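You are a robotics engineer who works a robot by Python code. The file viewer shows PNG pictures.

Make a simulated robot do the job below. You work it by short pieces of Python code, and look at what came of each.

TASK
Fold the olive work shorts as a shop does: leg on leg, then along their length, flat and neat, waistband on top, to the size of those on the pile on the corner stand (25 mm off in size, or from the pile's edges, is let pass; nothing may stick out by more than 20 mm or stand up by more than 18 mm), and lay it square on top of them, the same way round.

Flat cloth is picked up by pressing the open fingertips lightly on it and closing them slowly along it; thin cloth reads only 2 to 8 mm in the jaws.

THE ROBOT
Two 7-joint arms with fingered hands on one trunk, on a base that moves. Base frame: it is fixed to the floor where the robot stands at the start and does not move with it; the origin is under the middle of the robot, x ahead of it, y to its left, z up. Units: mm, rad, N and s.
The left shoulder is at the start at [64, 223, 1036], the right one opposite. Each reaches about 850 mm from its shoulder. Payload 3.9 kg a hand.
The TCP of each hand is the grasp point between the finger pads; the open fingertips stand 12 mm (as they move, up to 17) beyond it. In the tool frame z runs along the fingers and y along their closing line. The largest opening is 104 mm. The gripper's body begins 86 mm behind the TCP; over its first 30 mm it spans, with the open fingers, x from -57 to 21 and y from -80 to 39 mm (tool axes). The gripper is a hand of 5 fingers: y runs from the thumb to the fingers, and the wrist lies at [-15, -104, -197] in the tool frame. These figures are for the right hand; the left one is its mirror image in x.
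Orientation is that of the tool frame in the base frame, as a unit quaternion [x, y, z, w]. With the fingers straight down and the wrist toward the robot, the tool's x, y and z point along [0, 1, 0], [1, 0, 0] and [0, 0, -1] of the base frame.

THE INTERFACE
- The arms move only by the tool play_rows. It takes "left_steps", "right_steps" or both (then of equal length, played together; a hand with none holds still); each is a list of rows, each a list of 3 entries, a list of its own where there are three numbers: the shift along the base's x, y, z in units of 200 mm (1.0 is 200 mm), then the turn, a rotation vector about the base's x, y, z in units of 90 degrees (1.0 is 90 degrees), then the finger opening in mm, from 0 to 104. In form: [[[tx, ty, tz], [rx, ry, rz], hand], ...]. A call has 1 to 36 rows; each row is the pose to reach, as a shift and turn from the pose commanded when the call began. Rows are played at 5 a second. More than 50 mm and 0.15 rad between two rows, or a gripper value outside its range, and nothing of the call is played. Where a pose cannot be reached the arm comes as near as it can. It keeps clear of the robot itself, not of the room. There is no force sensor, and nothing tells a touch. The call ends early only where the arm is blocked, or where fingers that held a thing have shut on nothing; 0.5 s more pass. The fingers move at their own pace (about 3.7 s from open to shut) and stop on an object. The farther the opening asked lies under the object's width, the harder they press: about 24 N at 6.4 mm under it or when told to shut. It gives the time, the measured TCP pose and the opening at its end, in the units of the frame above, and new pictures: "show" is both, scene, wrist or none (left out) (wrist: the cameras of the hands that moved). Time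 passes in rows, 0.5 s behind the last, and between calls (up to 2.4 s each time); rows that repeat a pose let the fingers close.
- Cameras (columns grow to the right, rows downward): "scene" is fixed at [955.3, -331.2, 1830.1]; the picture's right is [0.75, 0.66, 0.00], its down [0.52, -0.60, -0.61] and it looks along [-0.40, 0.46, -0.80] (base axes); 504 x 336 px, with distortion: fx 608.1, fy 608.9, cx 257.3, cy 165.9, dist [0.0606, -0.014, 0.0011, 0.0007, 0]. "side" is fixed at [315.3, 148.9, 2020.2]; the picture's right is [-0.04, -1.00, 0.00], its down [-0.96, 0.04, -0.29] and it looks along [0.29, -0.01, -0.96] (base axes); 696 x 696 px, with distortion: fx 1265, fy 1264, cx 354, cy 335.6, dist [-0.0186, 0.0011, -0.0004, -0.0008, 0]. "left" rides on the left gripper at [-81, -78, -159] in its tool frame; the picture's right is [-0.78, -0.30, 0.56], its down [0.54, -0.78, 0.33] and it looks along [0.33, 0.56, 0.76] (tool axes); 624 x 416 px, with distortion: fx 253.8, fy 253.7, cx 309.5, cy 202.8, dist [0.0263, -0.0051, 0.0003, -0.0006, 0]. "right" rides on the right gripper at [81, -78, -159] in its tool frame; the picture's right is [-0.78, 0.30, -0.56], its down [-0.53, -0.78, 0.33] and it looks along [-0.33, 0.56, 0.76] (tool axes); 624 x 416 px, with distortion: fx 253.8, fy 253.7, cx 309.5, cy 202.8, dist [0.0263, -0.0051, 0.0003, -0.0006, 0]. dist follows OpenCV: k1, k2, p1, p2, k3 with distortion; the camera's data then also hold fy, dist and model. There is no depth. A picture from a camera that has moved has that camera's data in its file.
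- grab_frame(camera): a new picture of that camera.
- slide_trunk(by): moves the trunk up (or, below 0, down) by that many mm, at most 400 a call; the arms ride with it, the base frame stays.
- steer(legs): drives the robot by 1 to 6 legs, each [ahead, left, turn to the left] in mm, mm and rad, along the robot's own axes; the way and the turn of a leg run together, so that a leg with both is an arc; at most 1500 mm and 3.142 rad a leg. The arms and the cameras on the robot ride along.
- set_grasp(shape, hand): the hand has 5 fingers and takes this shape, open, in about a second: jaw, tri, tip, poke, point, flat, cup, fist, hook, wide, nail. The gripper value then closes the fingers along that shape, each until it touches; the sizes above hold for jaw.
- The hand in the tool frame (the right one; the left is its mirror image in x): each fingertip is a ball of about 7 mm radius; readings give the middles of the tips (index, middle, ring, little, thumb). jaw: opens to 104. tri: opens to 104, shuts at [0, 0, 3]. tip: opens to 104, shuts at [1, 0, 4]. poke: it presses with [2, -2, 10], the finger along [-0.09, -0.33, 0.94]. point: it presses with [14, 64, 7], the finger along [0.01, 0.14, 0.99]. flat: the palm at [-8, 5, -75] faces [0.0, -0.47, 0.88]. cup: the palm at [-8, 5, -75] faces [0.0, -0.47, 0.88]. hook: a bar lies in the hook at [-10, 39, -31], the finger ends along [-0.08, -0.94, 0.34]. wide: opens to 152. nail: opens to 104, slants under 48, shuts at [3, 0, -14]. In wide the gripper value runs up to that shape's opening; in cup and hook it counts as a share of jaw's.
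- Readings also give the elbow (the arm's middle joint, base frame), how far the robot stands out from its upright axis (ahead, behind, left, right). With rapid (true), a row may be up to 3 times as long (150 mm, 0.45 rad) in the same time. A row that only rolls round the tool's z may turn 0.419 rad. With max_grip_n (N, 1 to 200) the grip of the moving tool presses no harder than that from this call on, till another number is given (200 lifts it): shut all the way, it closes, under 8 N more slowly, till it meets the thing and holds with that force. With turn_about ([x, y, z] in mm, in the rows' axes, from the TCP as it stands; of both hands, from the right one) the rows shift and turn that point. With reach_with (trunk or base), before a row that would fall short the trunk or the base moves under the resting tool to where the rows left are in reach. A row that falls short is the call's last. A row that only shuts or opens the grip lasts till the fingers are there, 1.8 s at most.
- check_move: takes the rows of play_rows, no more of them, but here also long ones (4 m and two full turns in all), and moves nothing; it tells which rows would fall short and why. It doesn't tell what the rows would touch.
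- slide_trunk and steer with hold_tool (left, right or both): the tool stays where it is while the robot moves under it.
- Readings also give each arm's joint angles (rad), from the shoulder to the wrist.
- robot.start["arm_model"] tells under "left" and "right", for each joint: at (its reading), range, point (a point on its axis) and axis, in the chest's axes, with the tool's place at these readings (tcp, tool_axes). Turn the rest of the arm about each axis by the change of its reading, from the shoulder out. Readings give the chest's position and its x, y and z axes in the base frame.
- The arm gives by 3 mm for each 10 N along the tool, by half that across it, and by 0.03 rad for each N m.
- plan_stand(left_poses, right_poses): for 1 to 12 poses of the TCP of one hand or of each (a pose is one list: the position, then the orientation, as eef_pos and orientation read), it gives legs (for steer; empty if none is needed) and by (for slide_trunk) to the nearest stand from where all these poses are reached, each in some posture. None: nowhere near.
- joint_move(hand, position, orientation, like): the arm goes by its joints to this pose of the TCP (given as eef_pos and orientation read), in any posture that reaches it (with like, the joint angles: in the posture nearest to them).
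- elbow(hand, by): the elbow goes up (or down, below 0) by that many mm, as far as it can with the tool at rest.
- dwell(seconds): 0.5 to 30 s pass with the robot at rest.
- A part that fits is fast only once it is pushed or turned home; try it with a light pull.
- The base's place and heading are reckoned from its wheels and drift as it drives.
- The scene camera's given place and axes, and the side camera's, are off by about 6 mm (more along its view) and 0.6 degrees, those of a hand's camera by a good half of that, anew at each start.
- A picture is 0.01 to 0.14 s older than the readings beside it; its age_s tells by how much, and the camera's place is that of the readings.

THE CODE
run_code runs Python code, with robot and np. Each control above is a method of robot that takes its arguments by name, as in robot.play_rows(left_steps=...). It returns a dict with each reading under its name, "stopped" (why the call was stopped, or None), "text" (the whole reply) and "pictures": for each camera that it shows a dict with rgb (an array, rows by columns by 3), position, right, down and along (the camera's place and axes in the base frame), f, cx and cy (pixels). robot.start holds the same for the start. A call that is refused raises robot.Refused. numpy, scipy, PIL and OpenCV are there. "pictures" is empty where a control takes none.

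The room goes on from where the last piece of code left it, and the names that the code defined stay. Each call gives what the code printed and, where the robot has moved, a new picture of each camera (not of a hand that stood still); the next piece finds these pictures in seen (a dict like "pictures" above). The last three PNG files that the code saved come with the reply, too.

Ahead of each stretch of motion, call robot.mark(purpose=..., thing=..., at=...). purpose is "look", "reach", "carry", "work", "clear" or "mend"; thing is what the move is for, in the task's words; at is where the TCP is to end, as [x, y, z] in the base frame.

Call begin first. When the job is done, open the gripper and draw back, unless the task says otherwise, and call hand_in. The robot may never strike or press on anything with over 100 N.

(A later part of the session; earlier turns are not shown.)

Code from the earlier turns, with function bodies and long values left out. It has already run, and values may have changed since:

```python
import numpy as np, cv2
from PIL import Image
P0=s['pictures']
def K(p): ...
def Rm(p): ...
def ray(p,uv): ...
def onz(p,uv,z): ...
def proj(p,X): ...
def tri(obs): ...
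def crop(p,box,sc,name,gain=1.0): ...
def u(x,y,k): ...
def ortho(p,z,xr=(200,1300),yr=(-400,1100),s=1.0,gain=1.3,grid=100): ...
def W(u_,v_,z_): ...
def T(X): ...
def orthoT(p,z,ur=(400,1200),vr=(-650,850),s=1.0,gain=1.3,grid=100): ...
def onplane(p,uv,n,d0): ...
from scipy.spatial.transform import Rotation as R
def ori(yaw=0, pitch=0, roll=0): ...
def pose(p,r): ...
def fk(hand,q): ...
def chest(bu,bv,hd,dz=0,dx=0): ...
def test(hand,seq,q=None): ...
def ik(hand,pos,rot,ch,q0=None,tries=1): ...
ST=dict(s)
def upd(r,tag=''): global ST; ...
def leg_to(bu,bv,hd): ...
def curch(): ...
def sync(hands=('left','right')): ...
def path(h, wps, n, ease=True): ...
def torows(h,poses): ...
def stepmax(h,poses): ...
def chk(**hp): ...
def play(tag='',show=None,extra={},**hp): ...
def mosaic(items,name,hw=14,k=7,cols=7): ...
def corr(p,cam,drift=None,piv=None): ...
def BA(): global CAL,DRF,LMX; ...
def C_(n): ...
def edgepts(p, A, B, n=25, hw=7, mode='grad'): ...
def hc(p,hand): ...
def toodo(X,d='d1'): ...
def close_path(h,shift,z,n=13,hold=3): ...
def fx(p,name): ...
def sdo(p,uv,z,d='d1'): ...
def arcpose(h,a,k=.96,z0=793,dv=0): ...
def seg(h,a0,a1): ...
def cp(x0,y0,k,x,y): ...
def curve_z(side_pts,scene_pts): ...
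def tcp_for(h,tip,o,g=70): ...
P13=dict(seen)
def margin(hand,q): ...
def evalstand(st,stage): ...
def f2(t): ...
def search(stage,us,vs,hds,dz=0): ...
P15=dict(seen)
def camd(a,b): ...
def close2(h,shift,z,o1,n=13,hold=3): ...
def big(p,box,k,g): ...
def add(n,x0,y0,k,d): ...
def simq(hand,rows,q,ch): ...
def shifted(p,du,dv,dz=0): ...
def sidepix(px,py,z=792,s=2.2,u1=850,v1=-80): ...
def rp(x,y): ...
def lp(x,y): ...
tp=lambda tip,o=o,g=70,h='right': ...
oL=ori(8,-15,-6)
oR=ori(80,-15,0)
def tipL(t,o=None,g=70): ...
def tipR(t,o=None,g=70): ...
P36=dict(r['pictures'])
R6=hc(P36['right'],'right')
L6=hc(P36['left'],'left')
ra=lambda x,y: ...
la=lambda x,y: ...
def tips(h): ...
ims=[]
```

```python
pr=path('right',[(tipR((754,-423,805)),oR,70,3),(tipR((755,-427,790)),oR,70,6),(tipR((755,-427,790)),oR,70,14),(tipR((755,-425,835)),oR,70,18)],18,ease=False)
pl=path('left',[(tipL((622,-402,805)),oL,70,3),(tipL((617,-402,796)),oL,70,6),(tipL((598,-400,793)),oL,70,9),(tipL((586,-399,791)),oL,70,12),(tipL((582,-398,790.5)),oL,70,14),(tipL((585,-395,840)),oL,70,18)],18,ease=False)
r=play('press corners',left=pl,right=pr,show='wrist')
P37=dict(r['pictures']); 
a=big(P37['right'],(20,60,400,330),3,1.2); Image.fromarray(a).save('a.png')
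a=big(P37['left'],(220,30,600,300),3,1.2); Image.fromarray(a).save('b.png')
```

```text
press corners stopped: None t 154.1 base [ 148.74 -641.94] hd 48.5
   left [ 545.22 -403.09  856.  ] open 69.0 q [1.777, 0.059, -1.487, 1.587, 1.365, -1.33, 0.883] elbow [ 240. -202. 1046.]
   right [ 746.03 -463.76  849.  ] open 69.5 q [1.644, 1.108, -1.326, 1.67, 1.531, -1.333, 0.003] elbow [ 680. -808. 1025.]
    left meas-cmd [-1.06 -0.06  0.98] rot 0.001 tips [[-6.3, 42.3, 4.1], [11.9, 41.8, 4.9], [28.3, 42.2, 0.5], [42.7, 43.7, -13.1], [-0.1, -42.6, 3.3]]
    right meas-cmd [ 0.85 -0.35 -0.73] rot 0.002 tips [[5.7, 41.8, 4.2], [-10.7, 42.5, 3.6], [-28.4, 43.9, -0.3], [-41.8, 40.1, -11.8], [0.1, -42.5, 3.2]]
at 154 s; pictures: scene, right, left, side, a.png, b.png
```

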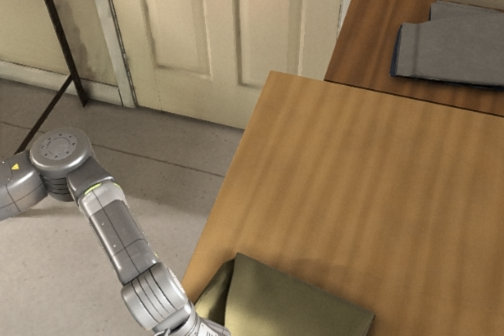

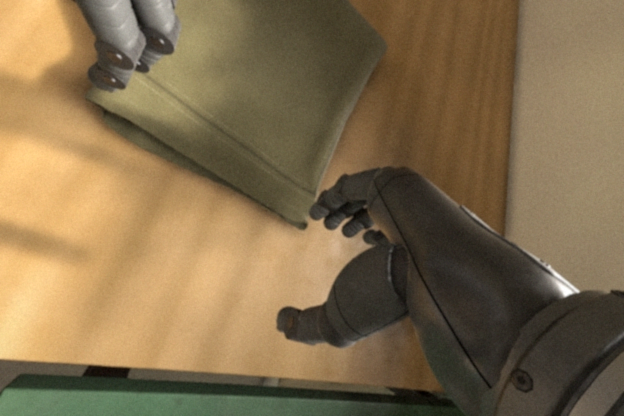

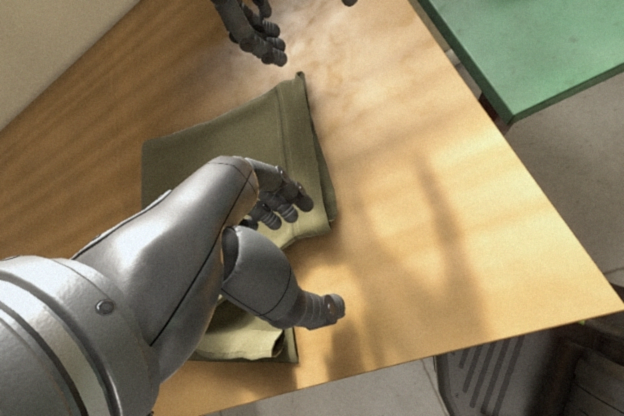

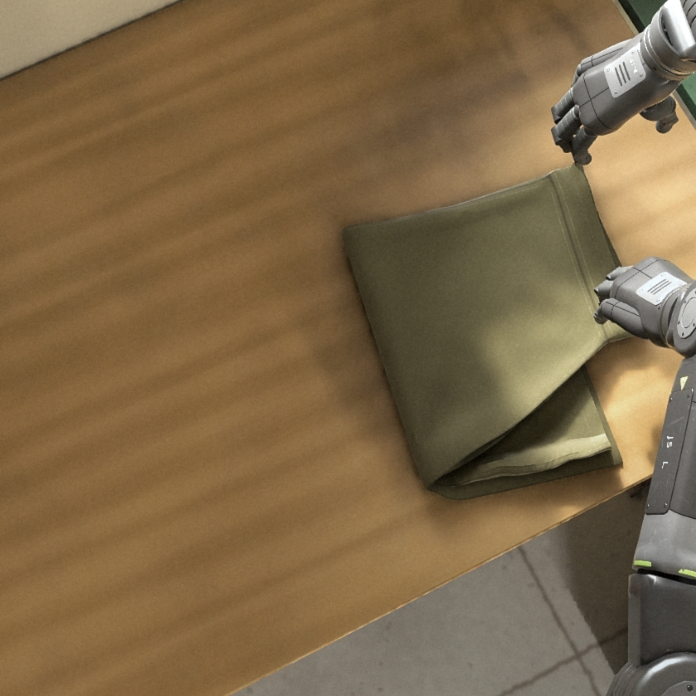

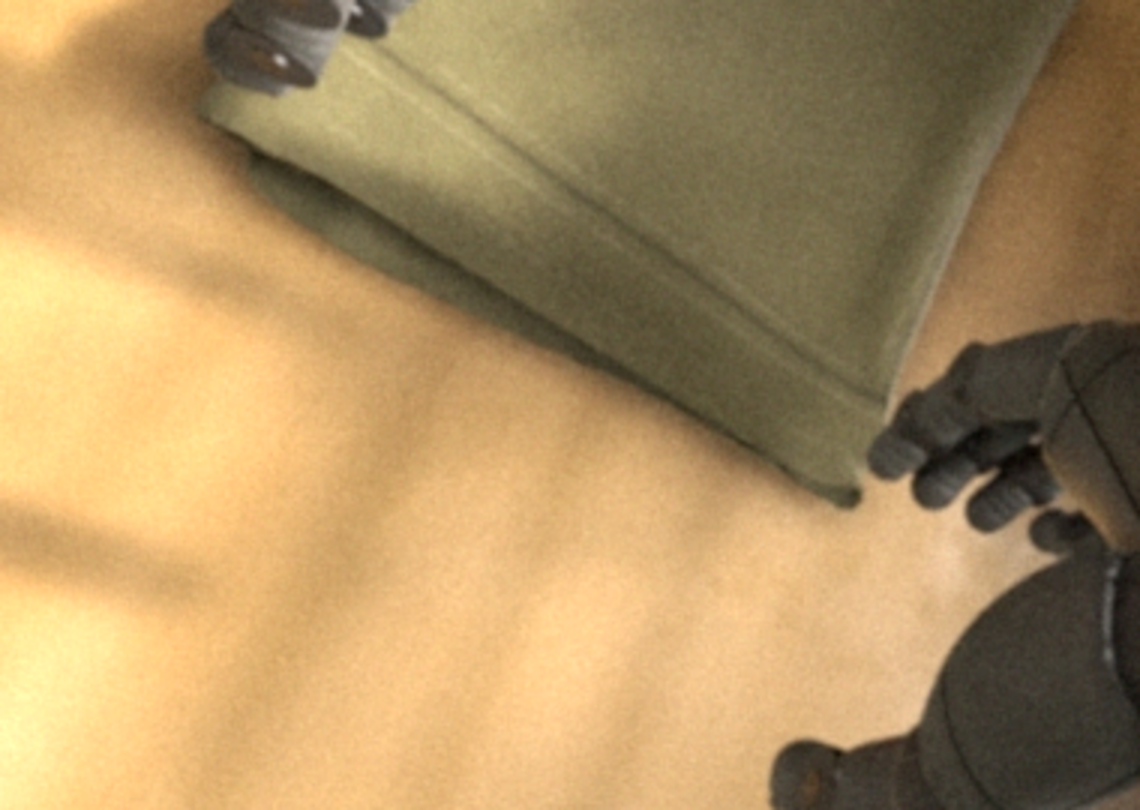

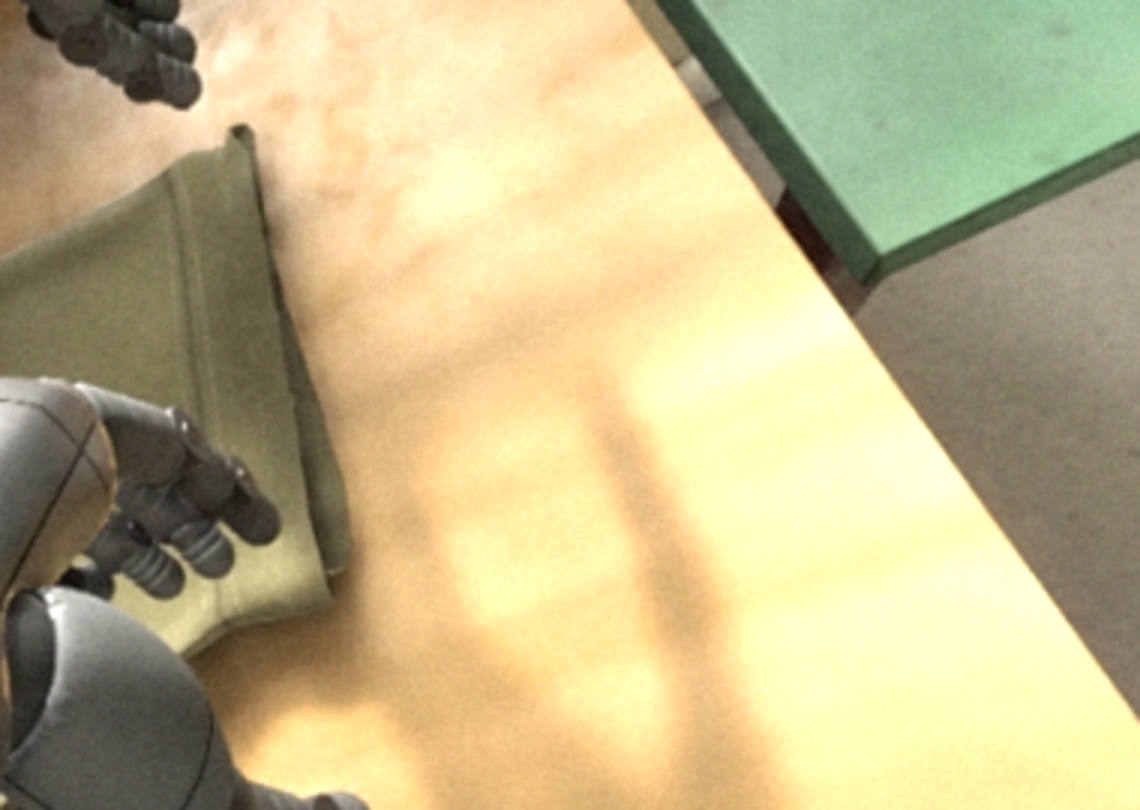

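```python
P37['side']=seen['side']; P37['scene']=seen['scene']
R7=hc(P37['right'],'right'); L7=hc(P37['left'],'left')
la=lambda x,y:(220+(x+.5)/3-.5,30+(y+.5)/3-.5)
for nm,a,b in [('curl top',(850,497),(240,133)),('waist top',(198,112),(333,603)),('waist lower',(250,180),(350,565)),('seam centre',(884,410),(168,172)),('R index',(893,455),(180,88))]:
    X,e=tri([(R7,ra(*a)),(L7,la(*b))]); print(nm,T(X).round(1),e)
print(tips('right')[0])
im=orthoT(fx(P37['side'],'side'),792,(400,850),(-500,-80),2.2,1.3,50); Image.fromarray(im).save('b.png')
```

```text
curl top [ 759.1 -429.1  788.8] [0.9, 0.9]
waist top [ 564.3 -403.2  790.4] [0.2, 0.2]
waist lower [ 576.4 -411.   781.6] [0.2, 0.2]
seam centre [ 762.2 -394.9  787.6] [1.5, 1.5]
R index [ 749.3 -422.1  831.4] [1.1, 1.1]
[ 747.18 -424.06  834.18]
at 154 s; pictures: b.png
```

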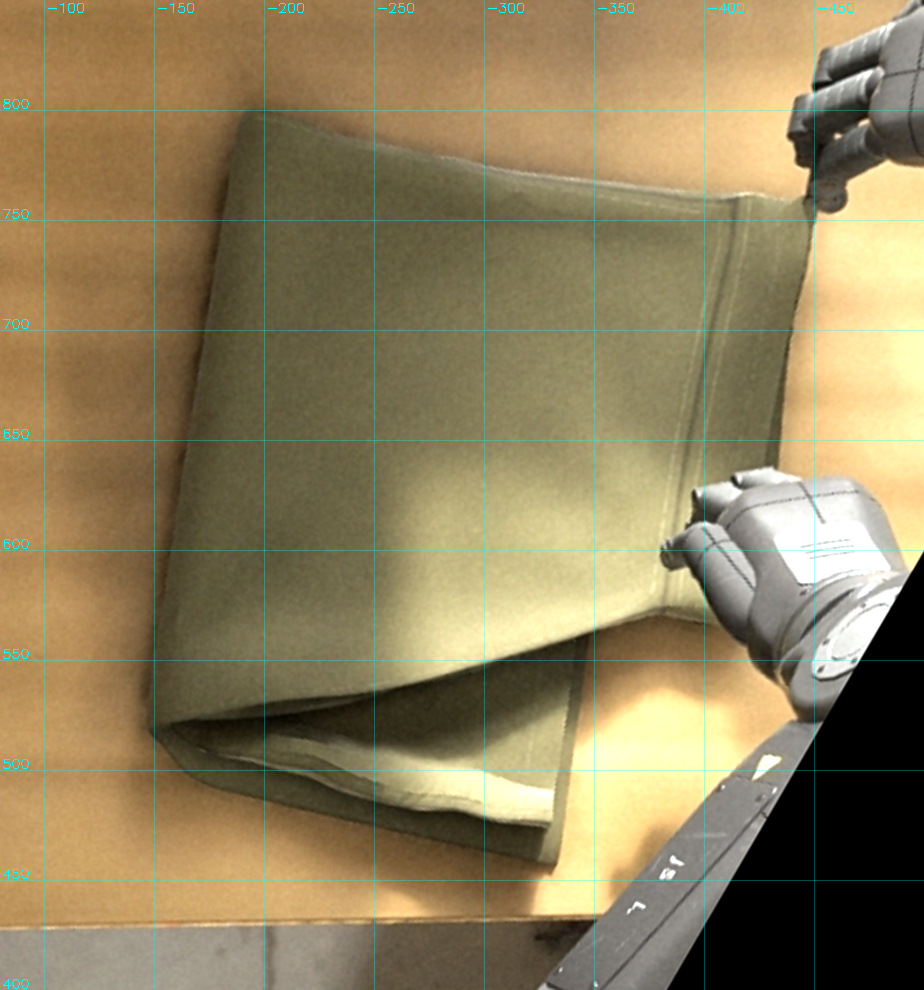

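```python
oP=ori(-8,-15,-6)
tl=lambda t: tipL(t,oP)
pl=path('left',[(tl((490,-306,818)),oP,70,7),(tl((481,-304,791.5)),oP,70,10),(tl((481,-304,791.5)),oP,70,11),(tl((490,-290,818)),oP,70,13),(tl((499,-258,816)),oP,70,15),(tl((491,-255,792)),oP,70,18),(tl((491,-255,792)),oP,70,19),(tl((495,-250,835)),oP,70,22),((543,-205,885),ori(80,-2),50,36)],36,ease=False)
pr=path('right',[((750,-380,880),ori(88,-8),60,8),((755,-242,885),ori(95,-2),50,20),((755,-242,885),ori(95,-2),50,36)],36,ease=False)
print([(round(e,1),el.round().tolist(),q.round(1).tolist()) for e,q,el in simq('left',pl,ST['left_joint angles'],curch())][::4])
print([camd(a,b) for a,b in zip(pl,pr)])
c=chk(left=pl,right=pr)
for st in [(150,-582,48.5,0),(150,-560,45,0),(155,-582,40,0)]:
    ql=test('left',[((545,-145,795),(80,-2),st),((540,-175,780+170),(78,10),st),((535,-200,1100),(78,30),st)],ST['left_joint angles'])
    qr=test('right',[((757,-182,795),(95,-2),st),((752,-212,780+170),(93,10),st),((747,-237,1100),(93,30),st)],ST['right_joint angles'])
```

```text
[(np.float64(0.0), [220.0, -185.0, 1043.0], [1.8, 0.2, -1.5, 1.6, 1.4, -1.3, 0.8]), (np.float64(0.0), [146.0, -144.0, 1029.0], [1.7, 0.4, -1.5, 1.8, 1.5, -1.3, 0.5]), (np.float64(0.0), [121.0, -137.0, 1011.0], [1.7, 0.5, -1.5, 1.8, 1.4, -1.2, 0.4]), (np.float64(0.0), [124.0, -137.0, 1021.0], [1.7, 0.5, -1.5, 1.8, 1.5, -1.3, 0.3]), (np.float64(0.0), [115.0, -135.0, 1010.0], [1.7, 0.5, -1.5, 1.7, 1.5, -1.2, 0.2]), (np.float64(0.0), [116.0, -134.0, 1022.0], [1.7, 0.5, -1.4, 1.7, 1.5, -1.3, 0.2]), (np.float64(0.0), [117.0, -134.0, 1043.0], [1.8, 0.5, -1.5, 1.7, 1.4, -1.3, 0.6]), (np.float64(0.0), [140.0, -143.0, 1060.0], [1.8, 0.4, -1.5, 1.7, 1.2, -1.4, 1.1]), (np.float64(0.0), [185.0, -164.0, 1071.0], [1.9, 0.3, -1.5, 1.6, 1.1, -1.6, 1.5])]
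[163, 188, 210, 230, 247, 260, 270, 275, 279, 280, 280, 274, 267, 263, 262, 266, 272, 275, 276, 274, 270, 267, 259, 250, 240, 229, 216, 203, 189, 173, 157, 141, 124, 107, 91, 77]
{'left': (np.float64(30.5), 0.11), 'right': (np.float64(15.3), 0.023)}
every row is in reach
left fingertips at the last pose, as now bent (base frame): [[575.0, 72.0, 880.0], [558.0, 67.0, 880.0], [542.0, 64.0, 884.0], [527.0, 63.0, 897.0], [589.0, -12.0, 884.0]]
right fingertips at the last pose, as now bent (base frame): [[764.0, 114.0, 879.0], [779.0, 122.0, 879.0], [793.0, 132.0, 883.0], [807.0, 136.0, 895.0], [810.0, 43.0, 883.0]]
left [ 545 -145  795] (80, -2) (150, -582, 48.5, 0) err 0.0 [1.85, 0.09, -1.82, 1.39, 1.12, -1.53, 1.91] elbow [ 236. -133. 1060.] wrist [ 513. -238.  996.]
left [ 540 -175  950] (78, 10) (150, -582, 48.5, 0) err 0.0 [2.28, 0.01, -1.91, 1.52, 1.35, -1.6, 1.95] elbow [ 229. -180. 1193.] wrist [ 497. -306. 1126.]
left [ 535 -200 1100] (78, 30) (150, -582, 48.5, 0) err 0.0 [2.61, -0.11, -1.91, 1.49, 1.37, -1.72, 1.9] elbow [ 211. -255. 1274.] wrist [ 481. -382. 1219.]
right [ 757 -182  795] (95, -2) (150, -582, 48.5, 0) err 0.0 [1.56, 0.51, -1.26, 0.92, 1.58, -1.08, -0.49] elbow [ 660. -556.  983.] wrist [ 780. -278.  996.]
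right [ 752 -212  950] (93, 10) (150, -582, 48.5, 0) err 0.0 [1.7, 0.72, -1.14, 1.23, 1.64, -1.13, -0.32] elbow [ 683. -620. 1027.] wrist [ 774. -348. 1126.]
right [ 747 -237 1100] (93, 30) (150, -582, 48.5, 0) err 0.0 [1.76, 0.84, -0.94, 1.35, 1.75, -1.06, -0.3] elbow [ 688. -660. 1047.] wrist [ 772. -425. 1219.]
left [ 545 -145  795] (80, -2) (150, -560, 45, 0) err 0.0 [1.88, 0.14, -1.86, 1.49, 1.15, -1.55, 2.01] elbow [ 251. -107. 1071.] wrist [ 513. -238.  996.]
left [ 540 -175  950] (78, 10) (150, -560, 45, 0) err 0.0 [2.33, 0.03, -1.94, 1.59, 1.41, -1.61, 2.04] elbow [ 242. -162. 1207.] wrist [ 497. -306. 1126.]
left [ 535 -200 1100] (78, 30) (150, -560, 45, 0) err 0.0 [2.66, -0.09, -1.94, 1.54, 1.43, -1.75, 1.95] elbow [ 220. -242. 1284.] wrist [ 481. -382. 1219.]
right [ 757 -182  795] (95, -2) (150, -560, 45, 0) err 0.0 [1.56, 0.47, -1.27, 0.93, 1.59, -1.09, -0.51] elbow [ 656. -554.  982.] wrist [ 780. -278.  996.]
right [ 752 -212  950] (93, 10) (150, -560, 45, 0) err 0.0 [1.69, 0.68, -1.14, 1.24, 1.65, -1.14, -0.34] elbow [ 678. -618. 1026.] wrist [ 774. -348. 1126.]
right [ 747 -237 1100] (93, 30) (150, -560, 45, 0) err 0.0 [1.75, 0.8, -0.93, 1.35, 1.76, -1.07, -0.32] elbow [ 682. -657. 1046.] wrist [ 772. -425. 1219.]
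left [ 545 -145  795] (80, -2) (155, -582, 40, 0) err 0.0 [1.89, 0.3, -1.87, 1.59, 1.13, -1.56, 2.02] elbow [ 253. -103. 1071.] wrist [ 513. -238.  996.]
left [ 540 -175  950] (78, 10) (155, -582, 40, 0) err 0.0 [2.34, 0.19, -1.98, 1.69, 1.39, -1.62, 2.06] elbow [ 246. -157. 1208.] wrist [ 497. -306. 1126.]
left [ 535 -200 1100] (78, 30) (155, -582, 40, 0) err 0.0 [2.67, 0.04, -2.0, 1.65, 1.43, -1.75, 1.98] elbow [ 224. -239. 1290.] wrist [ 481. -382. 1219.]
right [ 757 -182  795] (95, -2) (155, -582, 40, 0) err 0.0 [1.6, 0.2, -1.26, 0.63, 1.6, -1.1, -0.64] elbow [ 625. -538.  991.] wrist [ 780. -278.  996.]
right [ 752 -212  950] (93, 10) (155, -582, 40, 0) err 0.0 [1.72, 0.46, -1.15, 1.05, 1.63, -1.14, -0.4] elbow [ 663. -614. 1032.] wrist [ 774. -348. 1126.]
right [ 747 -237 1100] (93, 30) (155, -582, 40, 0) err 0.0 [1.78, 0.59, -0.94, 1.21, 1.73, -1.06, -0.36] elbow [ 672. -658. 1052.] wrist [ 772. -425. 1219.]
at 154 s; pictures: scene, side
```

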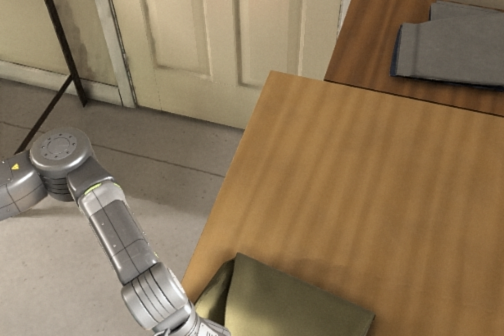

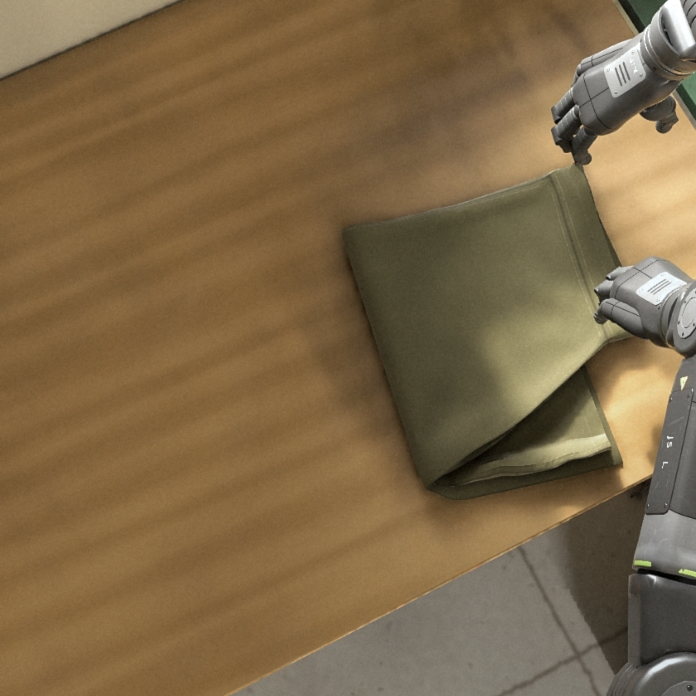

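```python
robot.mark(purpose='mend',thing='puffed side seam of the olive work shorts',at=W(*tl((491,-255,792))).tolist())
r=play('pat seam',left=pl,right=pr)
P38=dict(r['pictures'])
```

```text
pat seam stopped: None t 161.8 base [ 148.74 -641.94] hd 48.5
   left [ 542.56 -204.63  885.8 ] open 50.4 q [1.883, 0.113, -1.581, 1.398, 1.087, -1.74, 1.77] elbow [ 225. -192. 1078.]
   right [ 756.47 -241.78  884.2 ] open 50.3 q [1.705, 0.504, -1.243, 0.922, 1.599, -1.222, -0.447] elbow [ 660. -613. 1029.]
    left meas-cmd [-0.44  0.37  0.8 ] rot 0.007 tips [[-6.6, 32.5, 3.1], [10.6, 32.4, 4.8], [27.4, 33.5, -0.9], [43.5, 34.6, -13.0], [-0.2, -32.4, 2.8]]
    right meas-cmd [ 1.47  0.22 -0.8 ] rot 0.006 tips [[5.6, 31.8, 3.6], [-11.1, 32.0, 4.8], [-27.7, 33.0, 0.5], [-43.3, 34.7, -12.2], [0.3, -33.0, 3.3]]
at 162 s; pictures: scene, right, left, side
```

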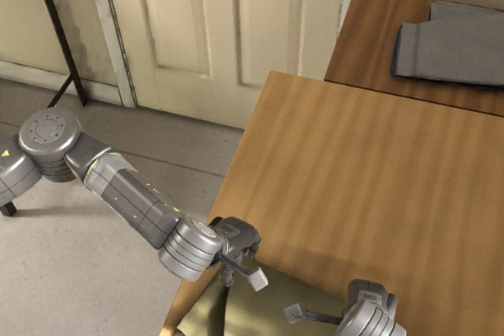

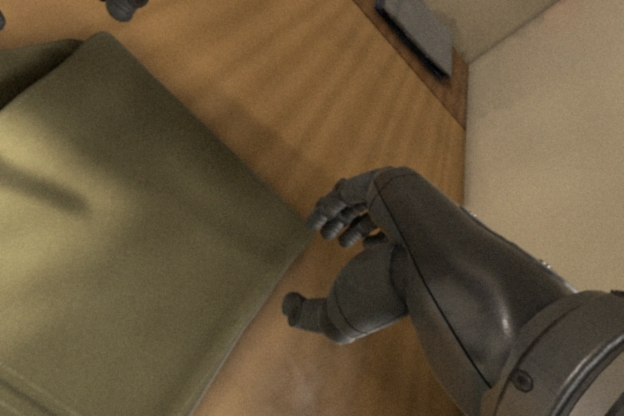

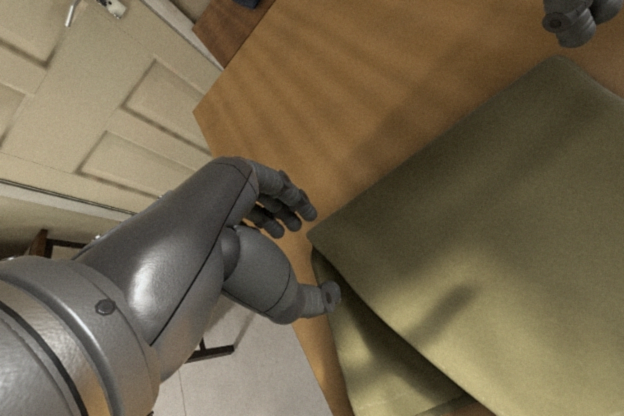

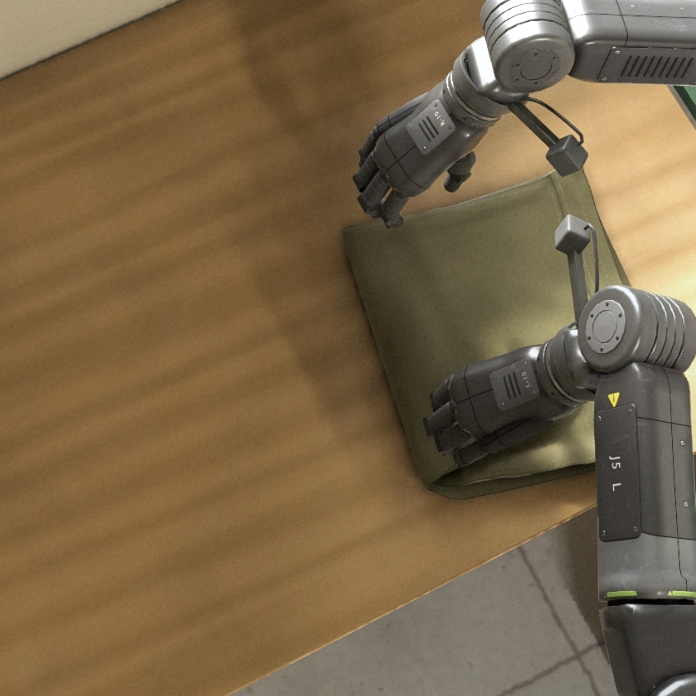

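```python
robot.mark(purpose='reach',thing='fold of the olive work shorts',at=W(757,-182,795).tolist())
r=robot.steer(legs=[leg_to(149,-582,48.5)]); upd(r,'steer'); sync()
```

```text
steer stopped: None t 163.5 base [ 147.36 -579.9 ] hd 49.1
   left [ 542.39 -144.31  886.2 ] open 50.4 q [1.883, 0.113, -1.581, 1.4, 1.087, -1.74, 1.77] elbow [ 225. -131. 1079.]
   right [ 756.02 -181.12  884.8 ] open 50.3 q [1.705, 0.506, -1.243, 0.925, 1.599, -1.222, -0.445] elbow [ 661. -553. 1029.]
at 163 s; pictures: scene, right, left, side
```

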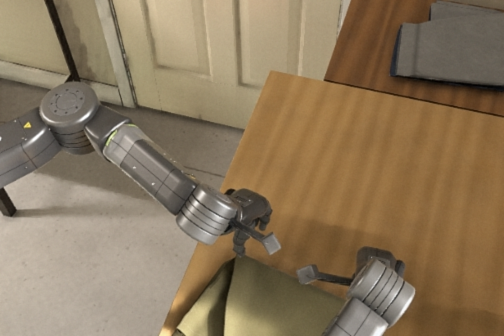

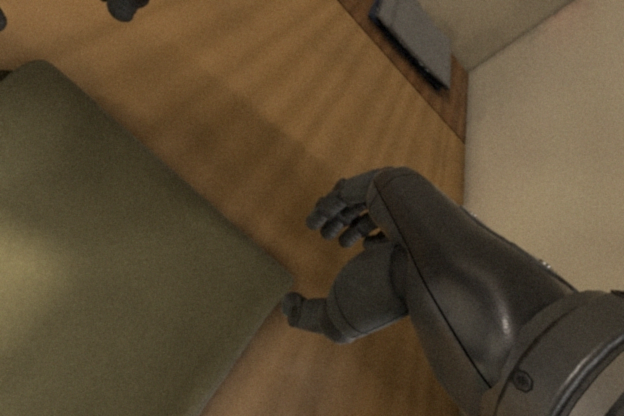

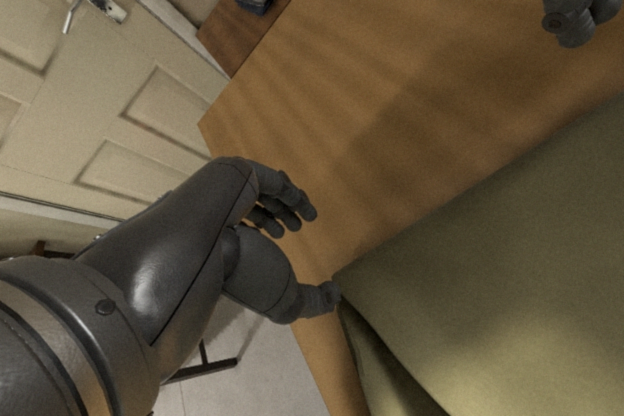

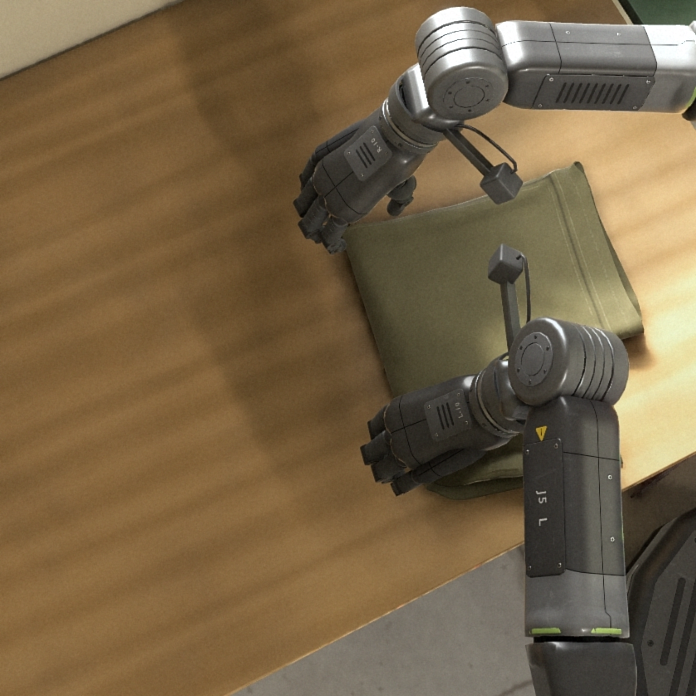

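```python
P39=dict(seen)
def ov(p,z,ur,vr,s,gain,marks=[]):
    im=orthoT(p,z,ur,vr,s,gain,50)
    for (a,b),c in marks: cv2.circle(im,(int((vr[1]-b)*s),int((ur[1]-a)*s)),int(7*s),c,1)
    return im
mk=[((t[0],t[1]),(255,0,0)) for h in('left','right') for t in tips(h)]
ims=[ov(hc(P39[h],h),797,(450,850),(-260,-80),2.5,1.8,mk) for h in('left','right')]
ims.append(ov(shifted(fx(P38['side'],'side'),-2,10),797,(450,850),(-260,-80),2.5,1.6,mk))
Image.fromarray(np.hstack(ims)).save('a.png')
print(tips('left').round(1),tips('right').round(1))
```

```text
Traceback (most recent call last):
  File "code110", line 8, in <module>
    ims.append(ov(shifted(fx(P38['side'],'side'),-2,10),797,(450,850),(-260,-80),2.5,1.6,mk))
                             ~~~^^^^^^^^
KeyError: 'side'
at 163 s; pictures: none, as the robot has not moved
```

```python
ims=ims[:2]
ims.append(ov(shifted(fx(P37['side'],'side'),-2,10),797,(450,850),(-260,-80),2.5,1.6,mk))
Image.fromarray(np.hstack(ims)).save('a.png')
print(tips('left').round(1),tips('right').round(1))
```

```text
[[ 554.5 -113.6  882.2]
 [ 537.6 -110.7  880.5]
 [ 521.3 -106.5  886.2]
 [ 505.7 -102.3  898.3]
 [ 536.9 -176.3  884.3]] [[ 747.5 -150.1  880.1]
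 [ 764.1 -148.4  879. ]
 [ 780.5 -145.7  883.3]
 [ 795.8 -142.1  896. ]
 [ 758.8 -214.1  882.6]]
at 163 s; pictures: a.png
```

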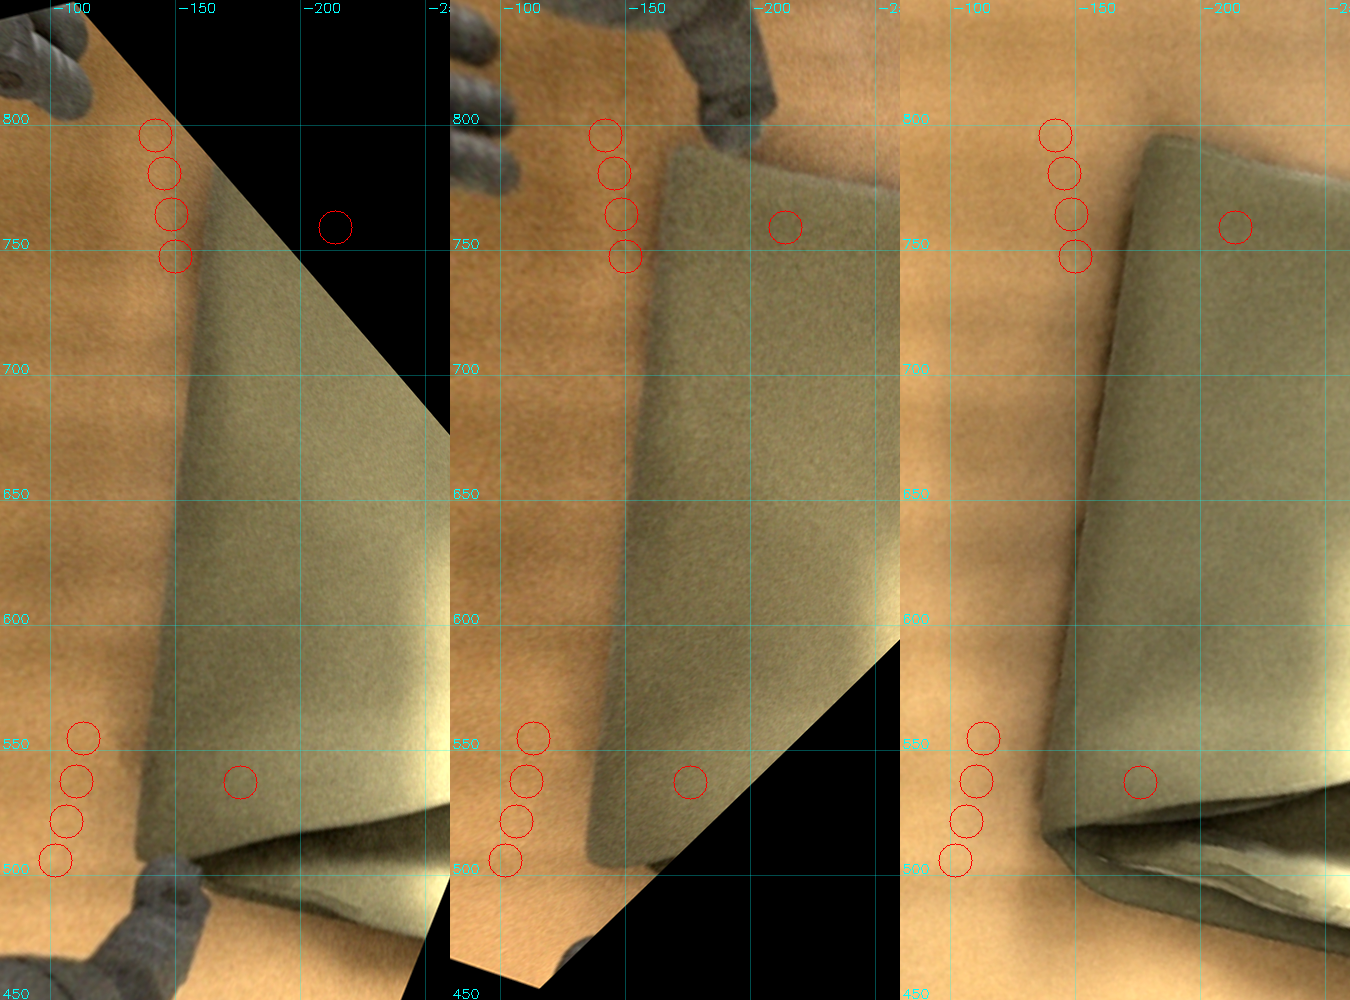

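```python
gl=ori(80,-2); gr=ori(96,-2)
pl=path('left',[((550,-147,820),gl,44,5),((550,-147,791),gl,44,9)],9)
pr=path('right',[((752,-172,820),gr,44,5),((752,-172,791),gr,44,9)],9)
print([camd(a,b) for a,b in zip(pl,pr)])
r=play('down',left=pl,right=pr,show='wrist'); P40=dict(r['pictures'])
print(tips('left').round(1),tips('right').round(1))
Image.fromarray(np.hstack([big(P40['left'],(220,130,420,380),3,1.7),big(P40['right'],(200,130,400,380),3,1.7)])).save('a.png')
```

```text
[75, 72, 68, 66, 65, 65, 65, 65, 65]
down stopped: None t 165.6 base [ 147.46 -579.94] hd 49.1
   left [ 550.24 -146.33  796.3 ] open 44.3 q [1.733, 0.087, -1.669, 1.356, 0.981, -1.618, 1.833] elbow [ 233. -136. 1029.]
   right [ 751.39 -171.24  796.5 ] open 44.0 q [1.552, 0.464, -1.232, 0.873, 1.559, -1.093, -0.517] elbow [ 652. -545.  984.]
    left meas-cmd [0.24 0.67 5.3 ] rot 0.007 tips [[-5.5, 28.8, 4.4], [11.6, 30.1, 4.9], [27.7, 29.6, 0.4], [43.0, 31.8, -11.8], [0.0, -30.2, 2.9]]
    right meas-cmd [-0.61  0.76  5.5 ] rot 0.004 tips [[5.9, 28.9, 4.4], [-10.5, 29.1, 4.3], [-26.8, 29.8, 0.5], [-42.4, 32.3, -11.8], [-0.2, -30.1, 2.8]]
[[ 560.7 -119.1  790.8]
 [ 544.1 -114.9  790.2]
 [ 528.1 -112.4  794.6]
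 [ 513.5 -107.1  806.6]
 [ 545.  -176.2  794.6]] [[ 742.6 -143.3  791.1]
 [ 758.9 -141.4  791.2]
 [ 775.  -138.9  795. ]
 [ 790.2 -134.4  807.3]
 [ 754.7 -201.2  794.7]]
at 166 s; pictures: scene, right, left, side, a.png
```

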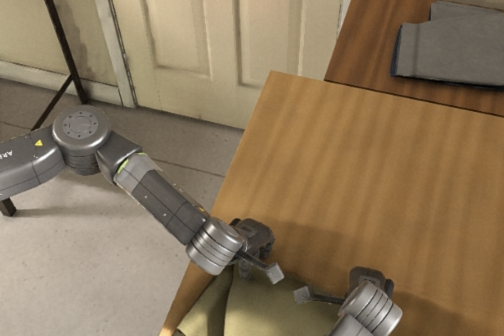

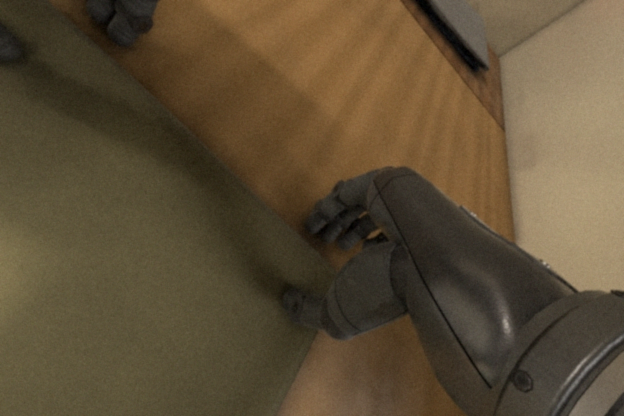

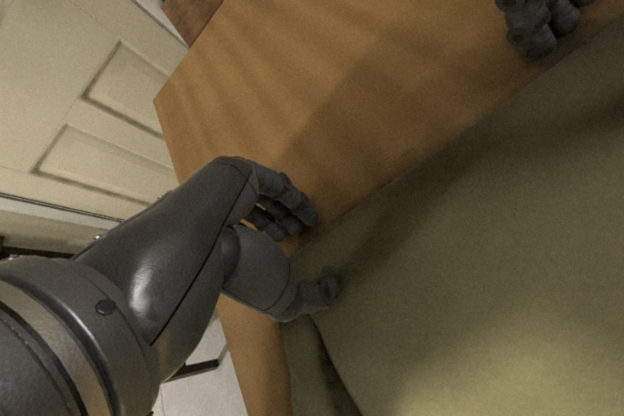

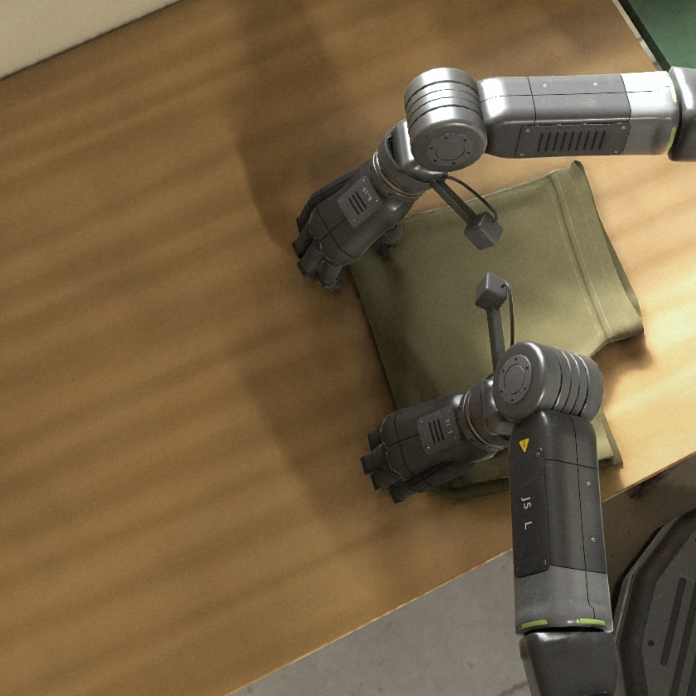

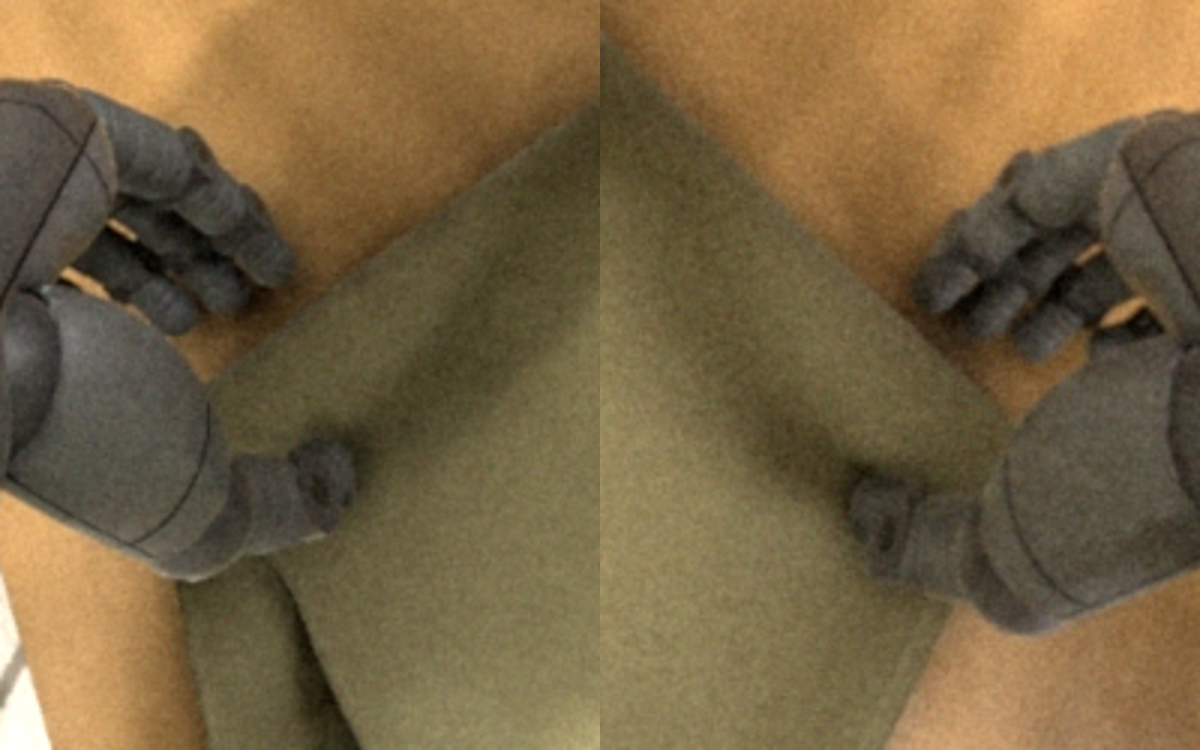

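```python
def close_thumb(h,yaw,thumb,p0,p1,g0,n=13,hold=3,gmin=7):
    out=[]
    for i in range(n+1):
        t=i/n; g=g0*(1-t); o=ori(yaw,p0+(p1-p0)*t)
        p=W(*thumb)-o.apply([0,-(max(g,gmin)/2+8),2.9]); out.append((p,o,g))
    return out+[out[-1]]*hold
pl=close_thumb('left',80,(545,-176.5,791),-5,-8,44); pr=close_thumb('right',96,(755,-201.5,791),-5,-8,44)
print([camd(a,b) for a,b in zip(pl,pr)])
r=play('close',left=pl,right=pr,show='wrist'); P41=dict(r['pictures'])
print(tips('left').round(1),tips('right').round(1))
Image.fromarray(np.hstack([big(P41['left'],(220,130,420,380),3,1.7),big(P41['right'],(200,130,400,380),3,1.7)])).save('a.png')
```

```text
[62, 63, 63, 63, 63, 64, 64, 64, 64, 65, 65, 65, 65, 65, 65, 65, 65]
close stopped: None t 172.6 base [ 147.46 -579.94] hd 49.1
   left [ 548.53 -163.48  796.3 ] open 11.6 q [1.719, 0.089, -1.616, 1.353, 1.045, -1.63, 1.81] elbow [ 232. -135. 1025.]
   right [ 751.52 -187.67  796.3 ] open 5.6 q [1.581, 0.461, -1.262, 0.869, 1.532, -1.183, -0.494] elbow [ 653. -542.  991.]
    left meas-cmd [1.48 1.41 4.03] rot 0.009 tips [[-5.4, 16.4, 3.8], [11.2, 14.1, 4.3], [27.5, 10.6, 1.2], [43.0, 10.3, -11.6], [-2.5, -5.1, 0.1]]
    right meas-cmd [-2.24  2.11  4.03] rot 0.007 tips [[3.2, 14.7, 5.7], [-11.6, 10.3, 4.0], [-27.7, 5.7, 1.3], [-41.5, 6.5, -11.1], [2.7, -5.1, 1.5]]
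[[ 556.6 -148.9  790.4]
 [ 539.9 -148.3  790.1]
 [ 523.3 -148.5  793.5]
 [ 508.2 -144.4  806.2]
 [ 550.1 -168.9  796.9]] [[ 746.8 -174.3  788.7]
 [ 762.  -176.8  791. ]
 [ 778.5 -179.2  794.3]
 [ 791.9 -175.3  806.5]
 [ 749.4 -193.2  795.5]]
at 173 s; pictures: scene, right, left, side, a.png
```

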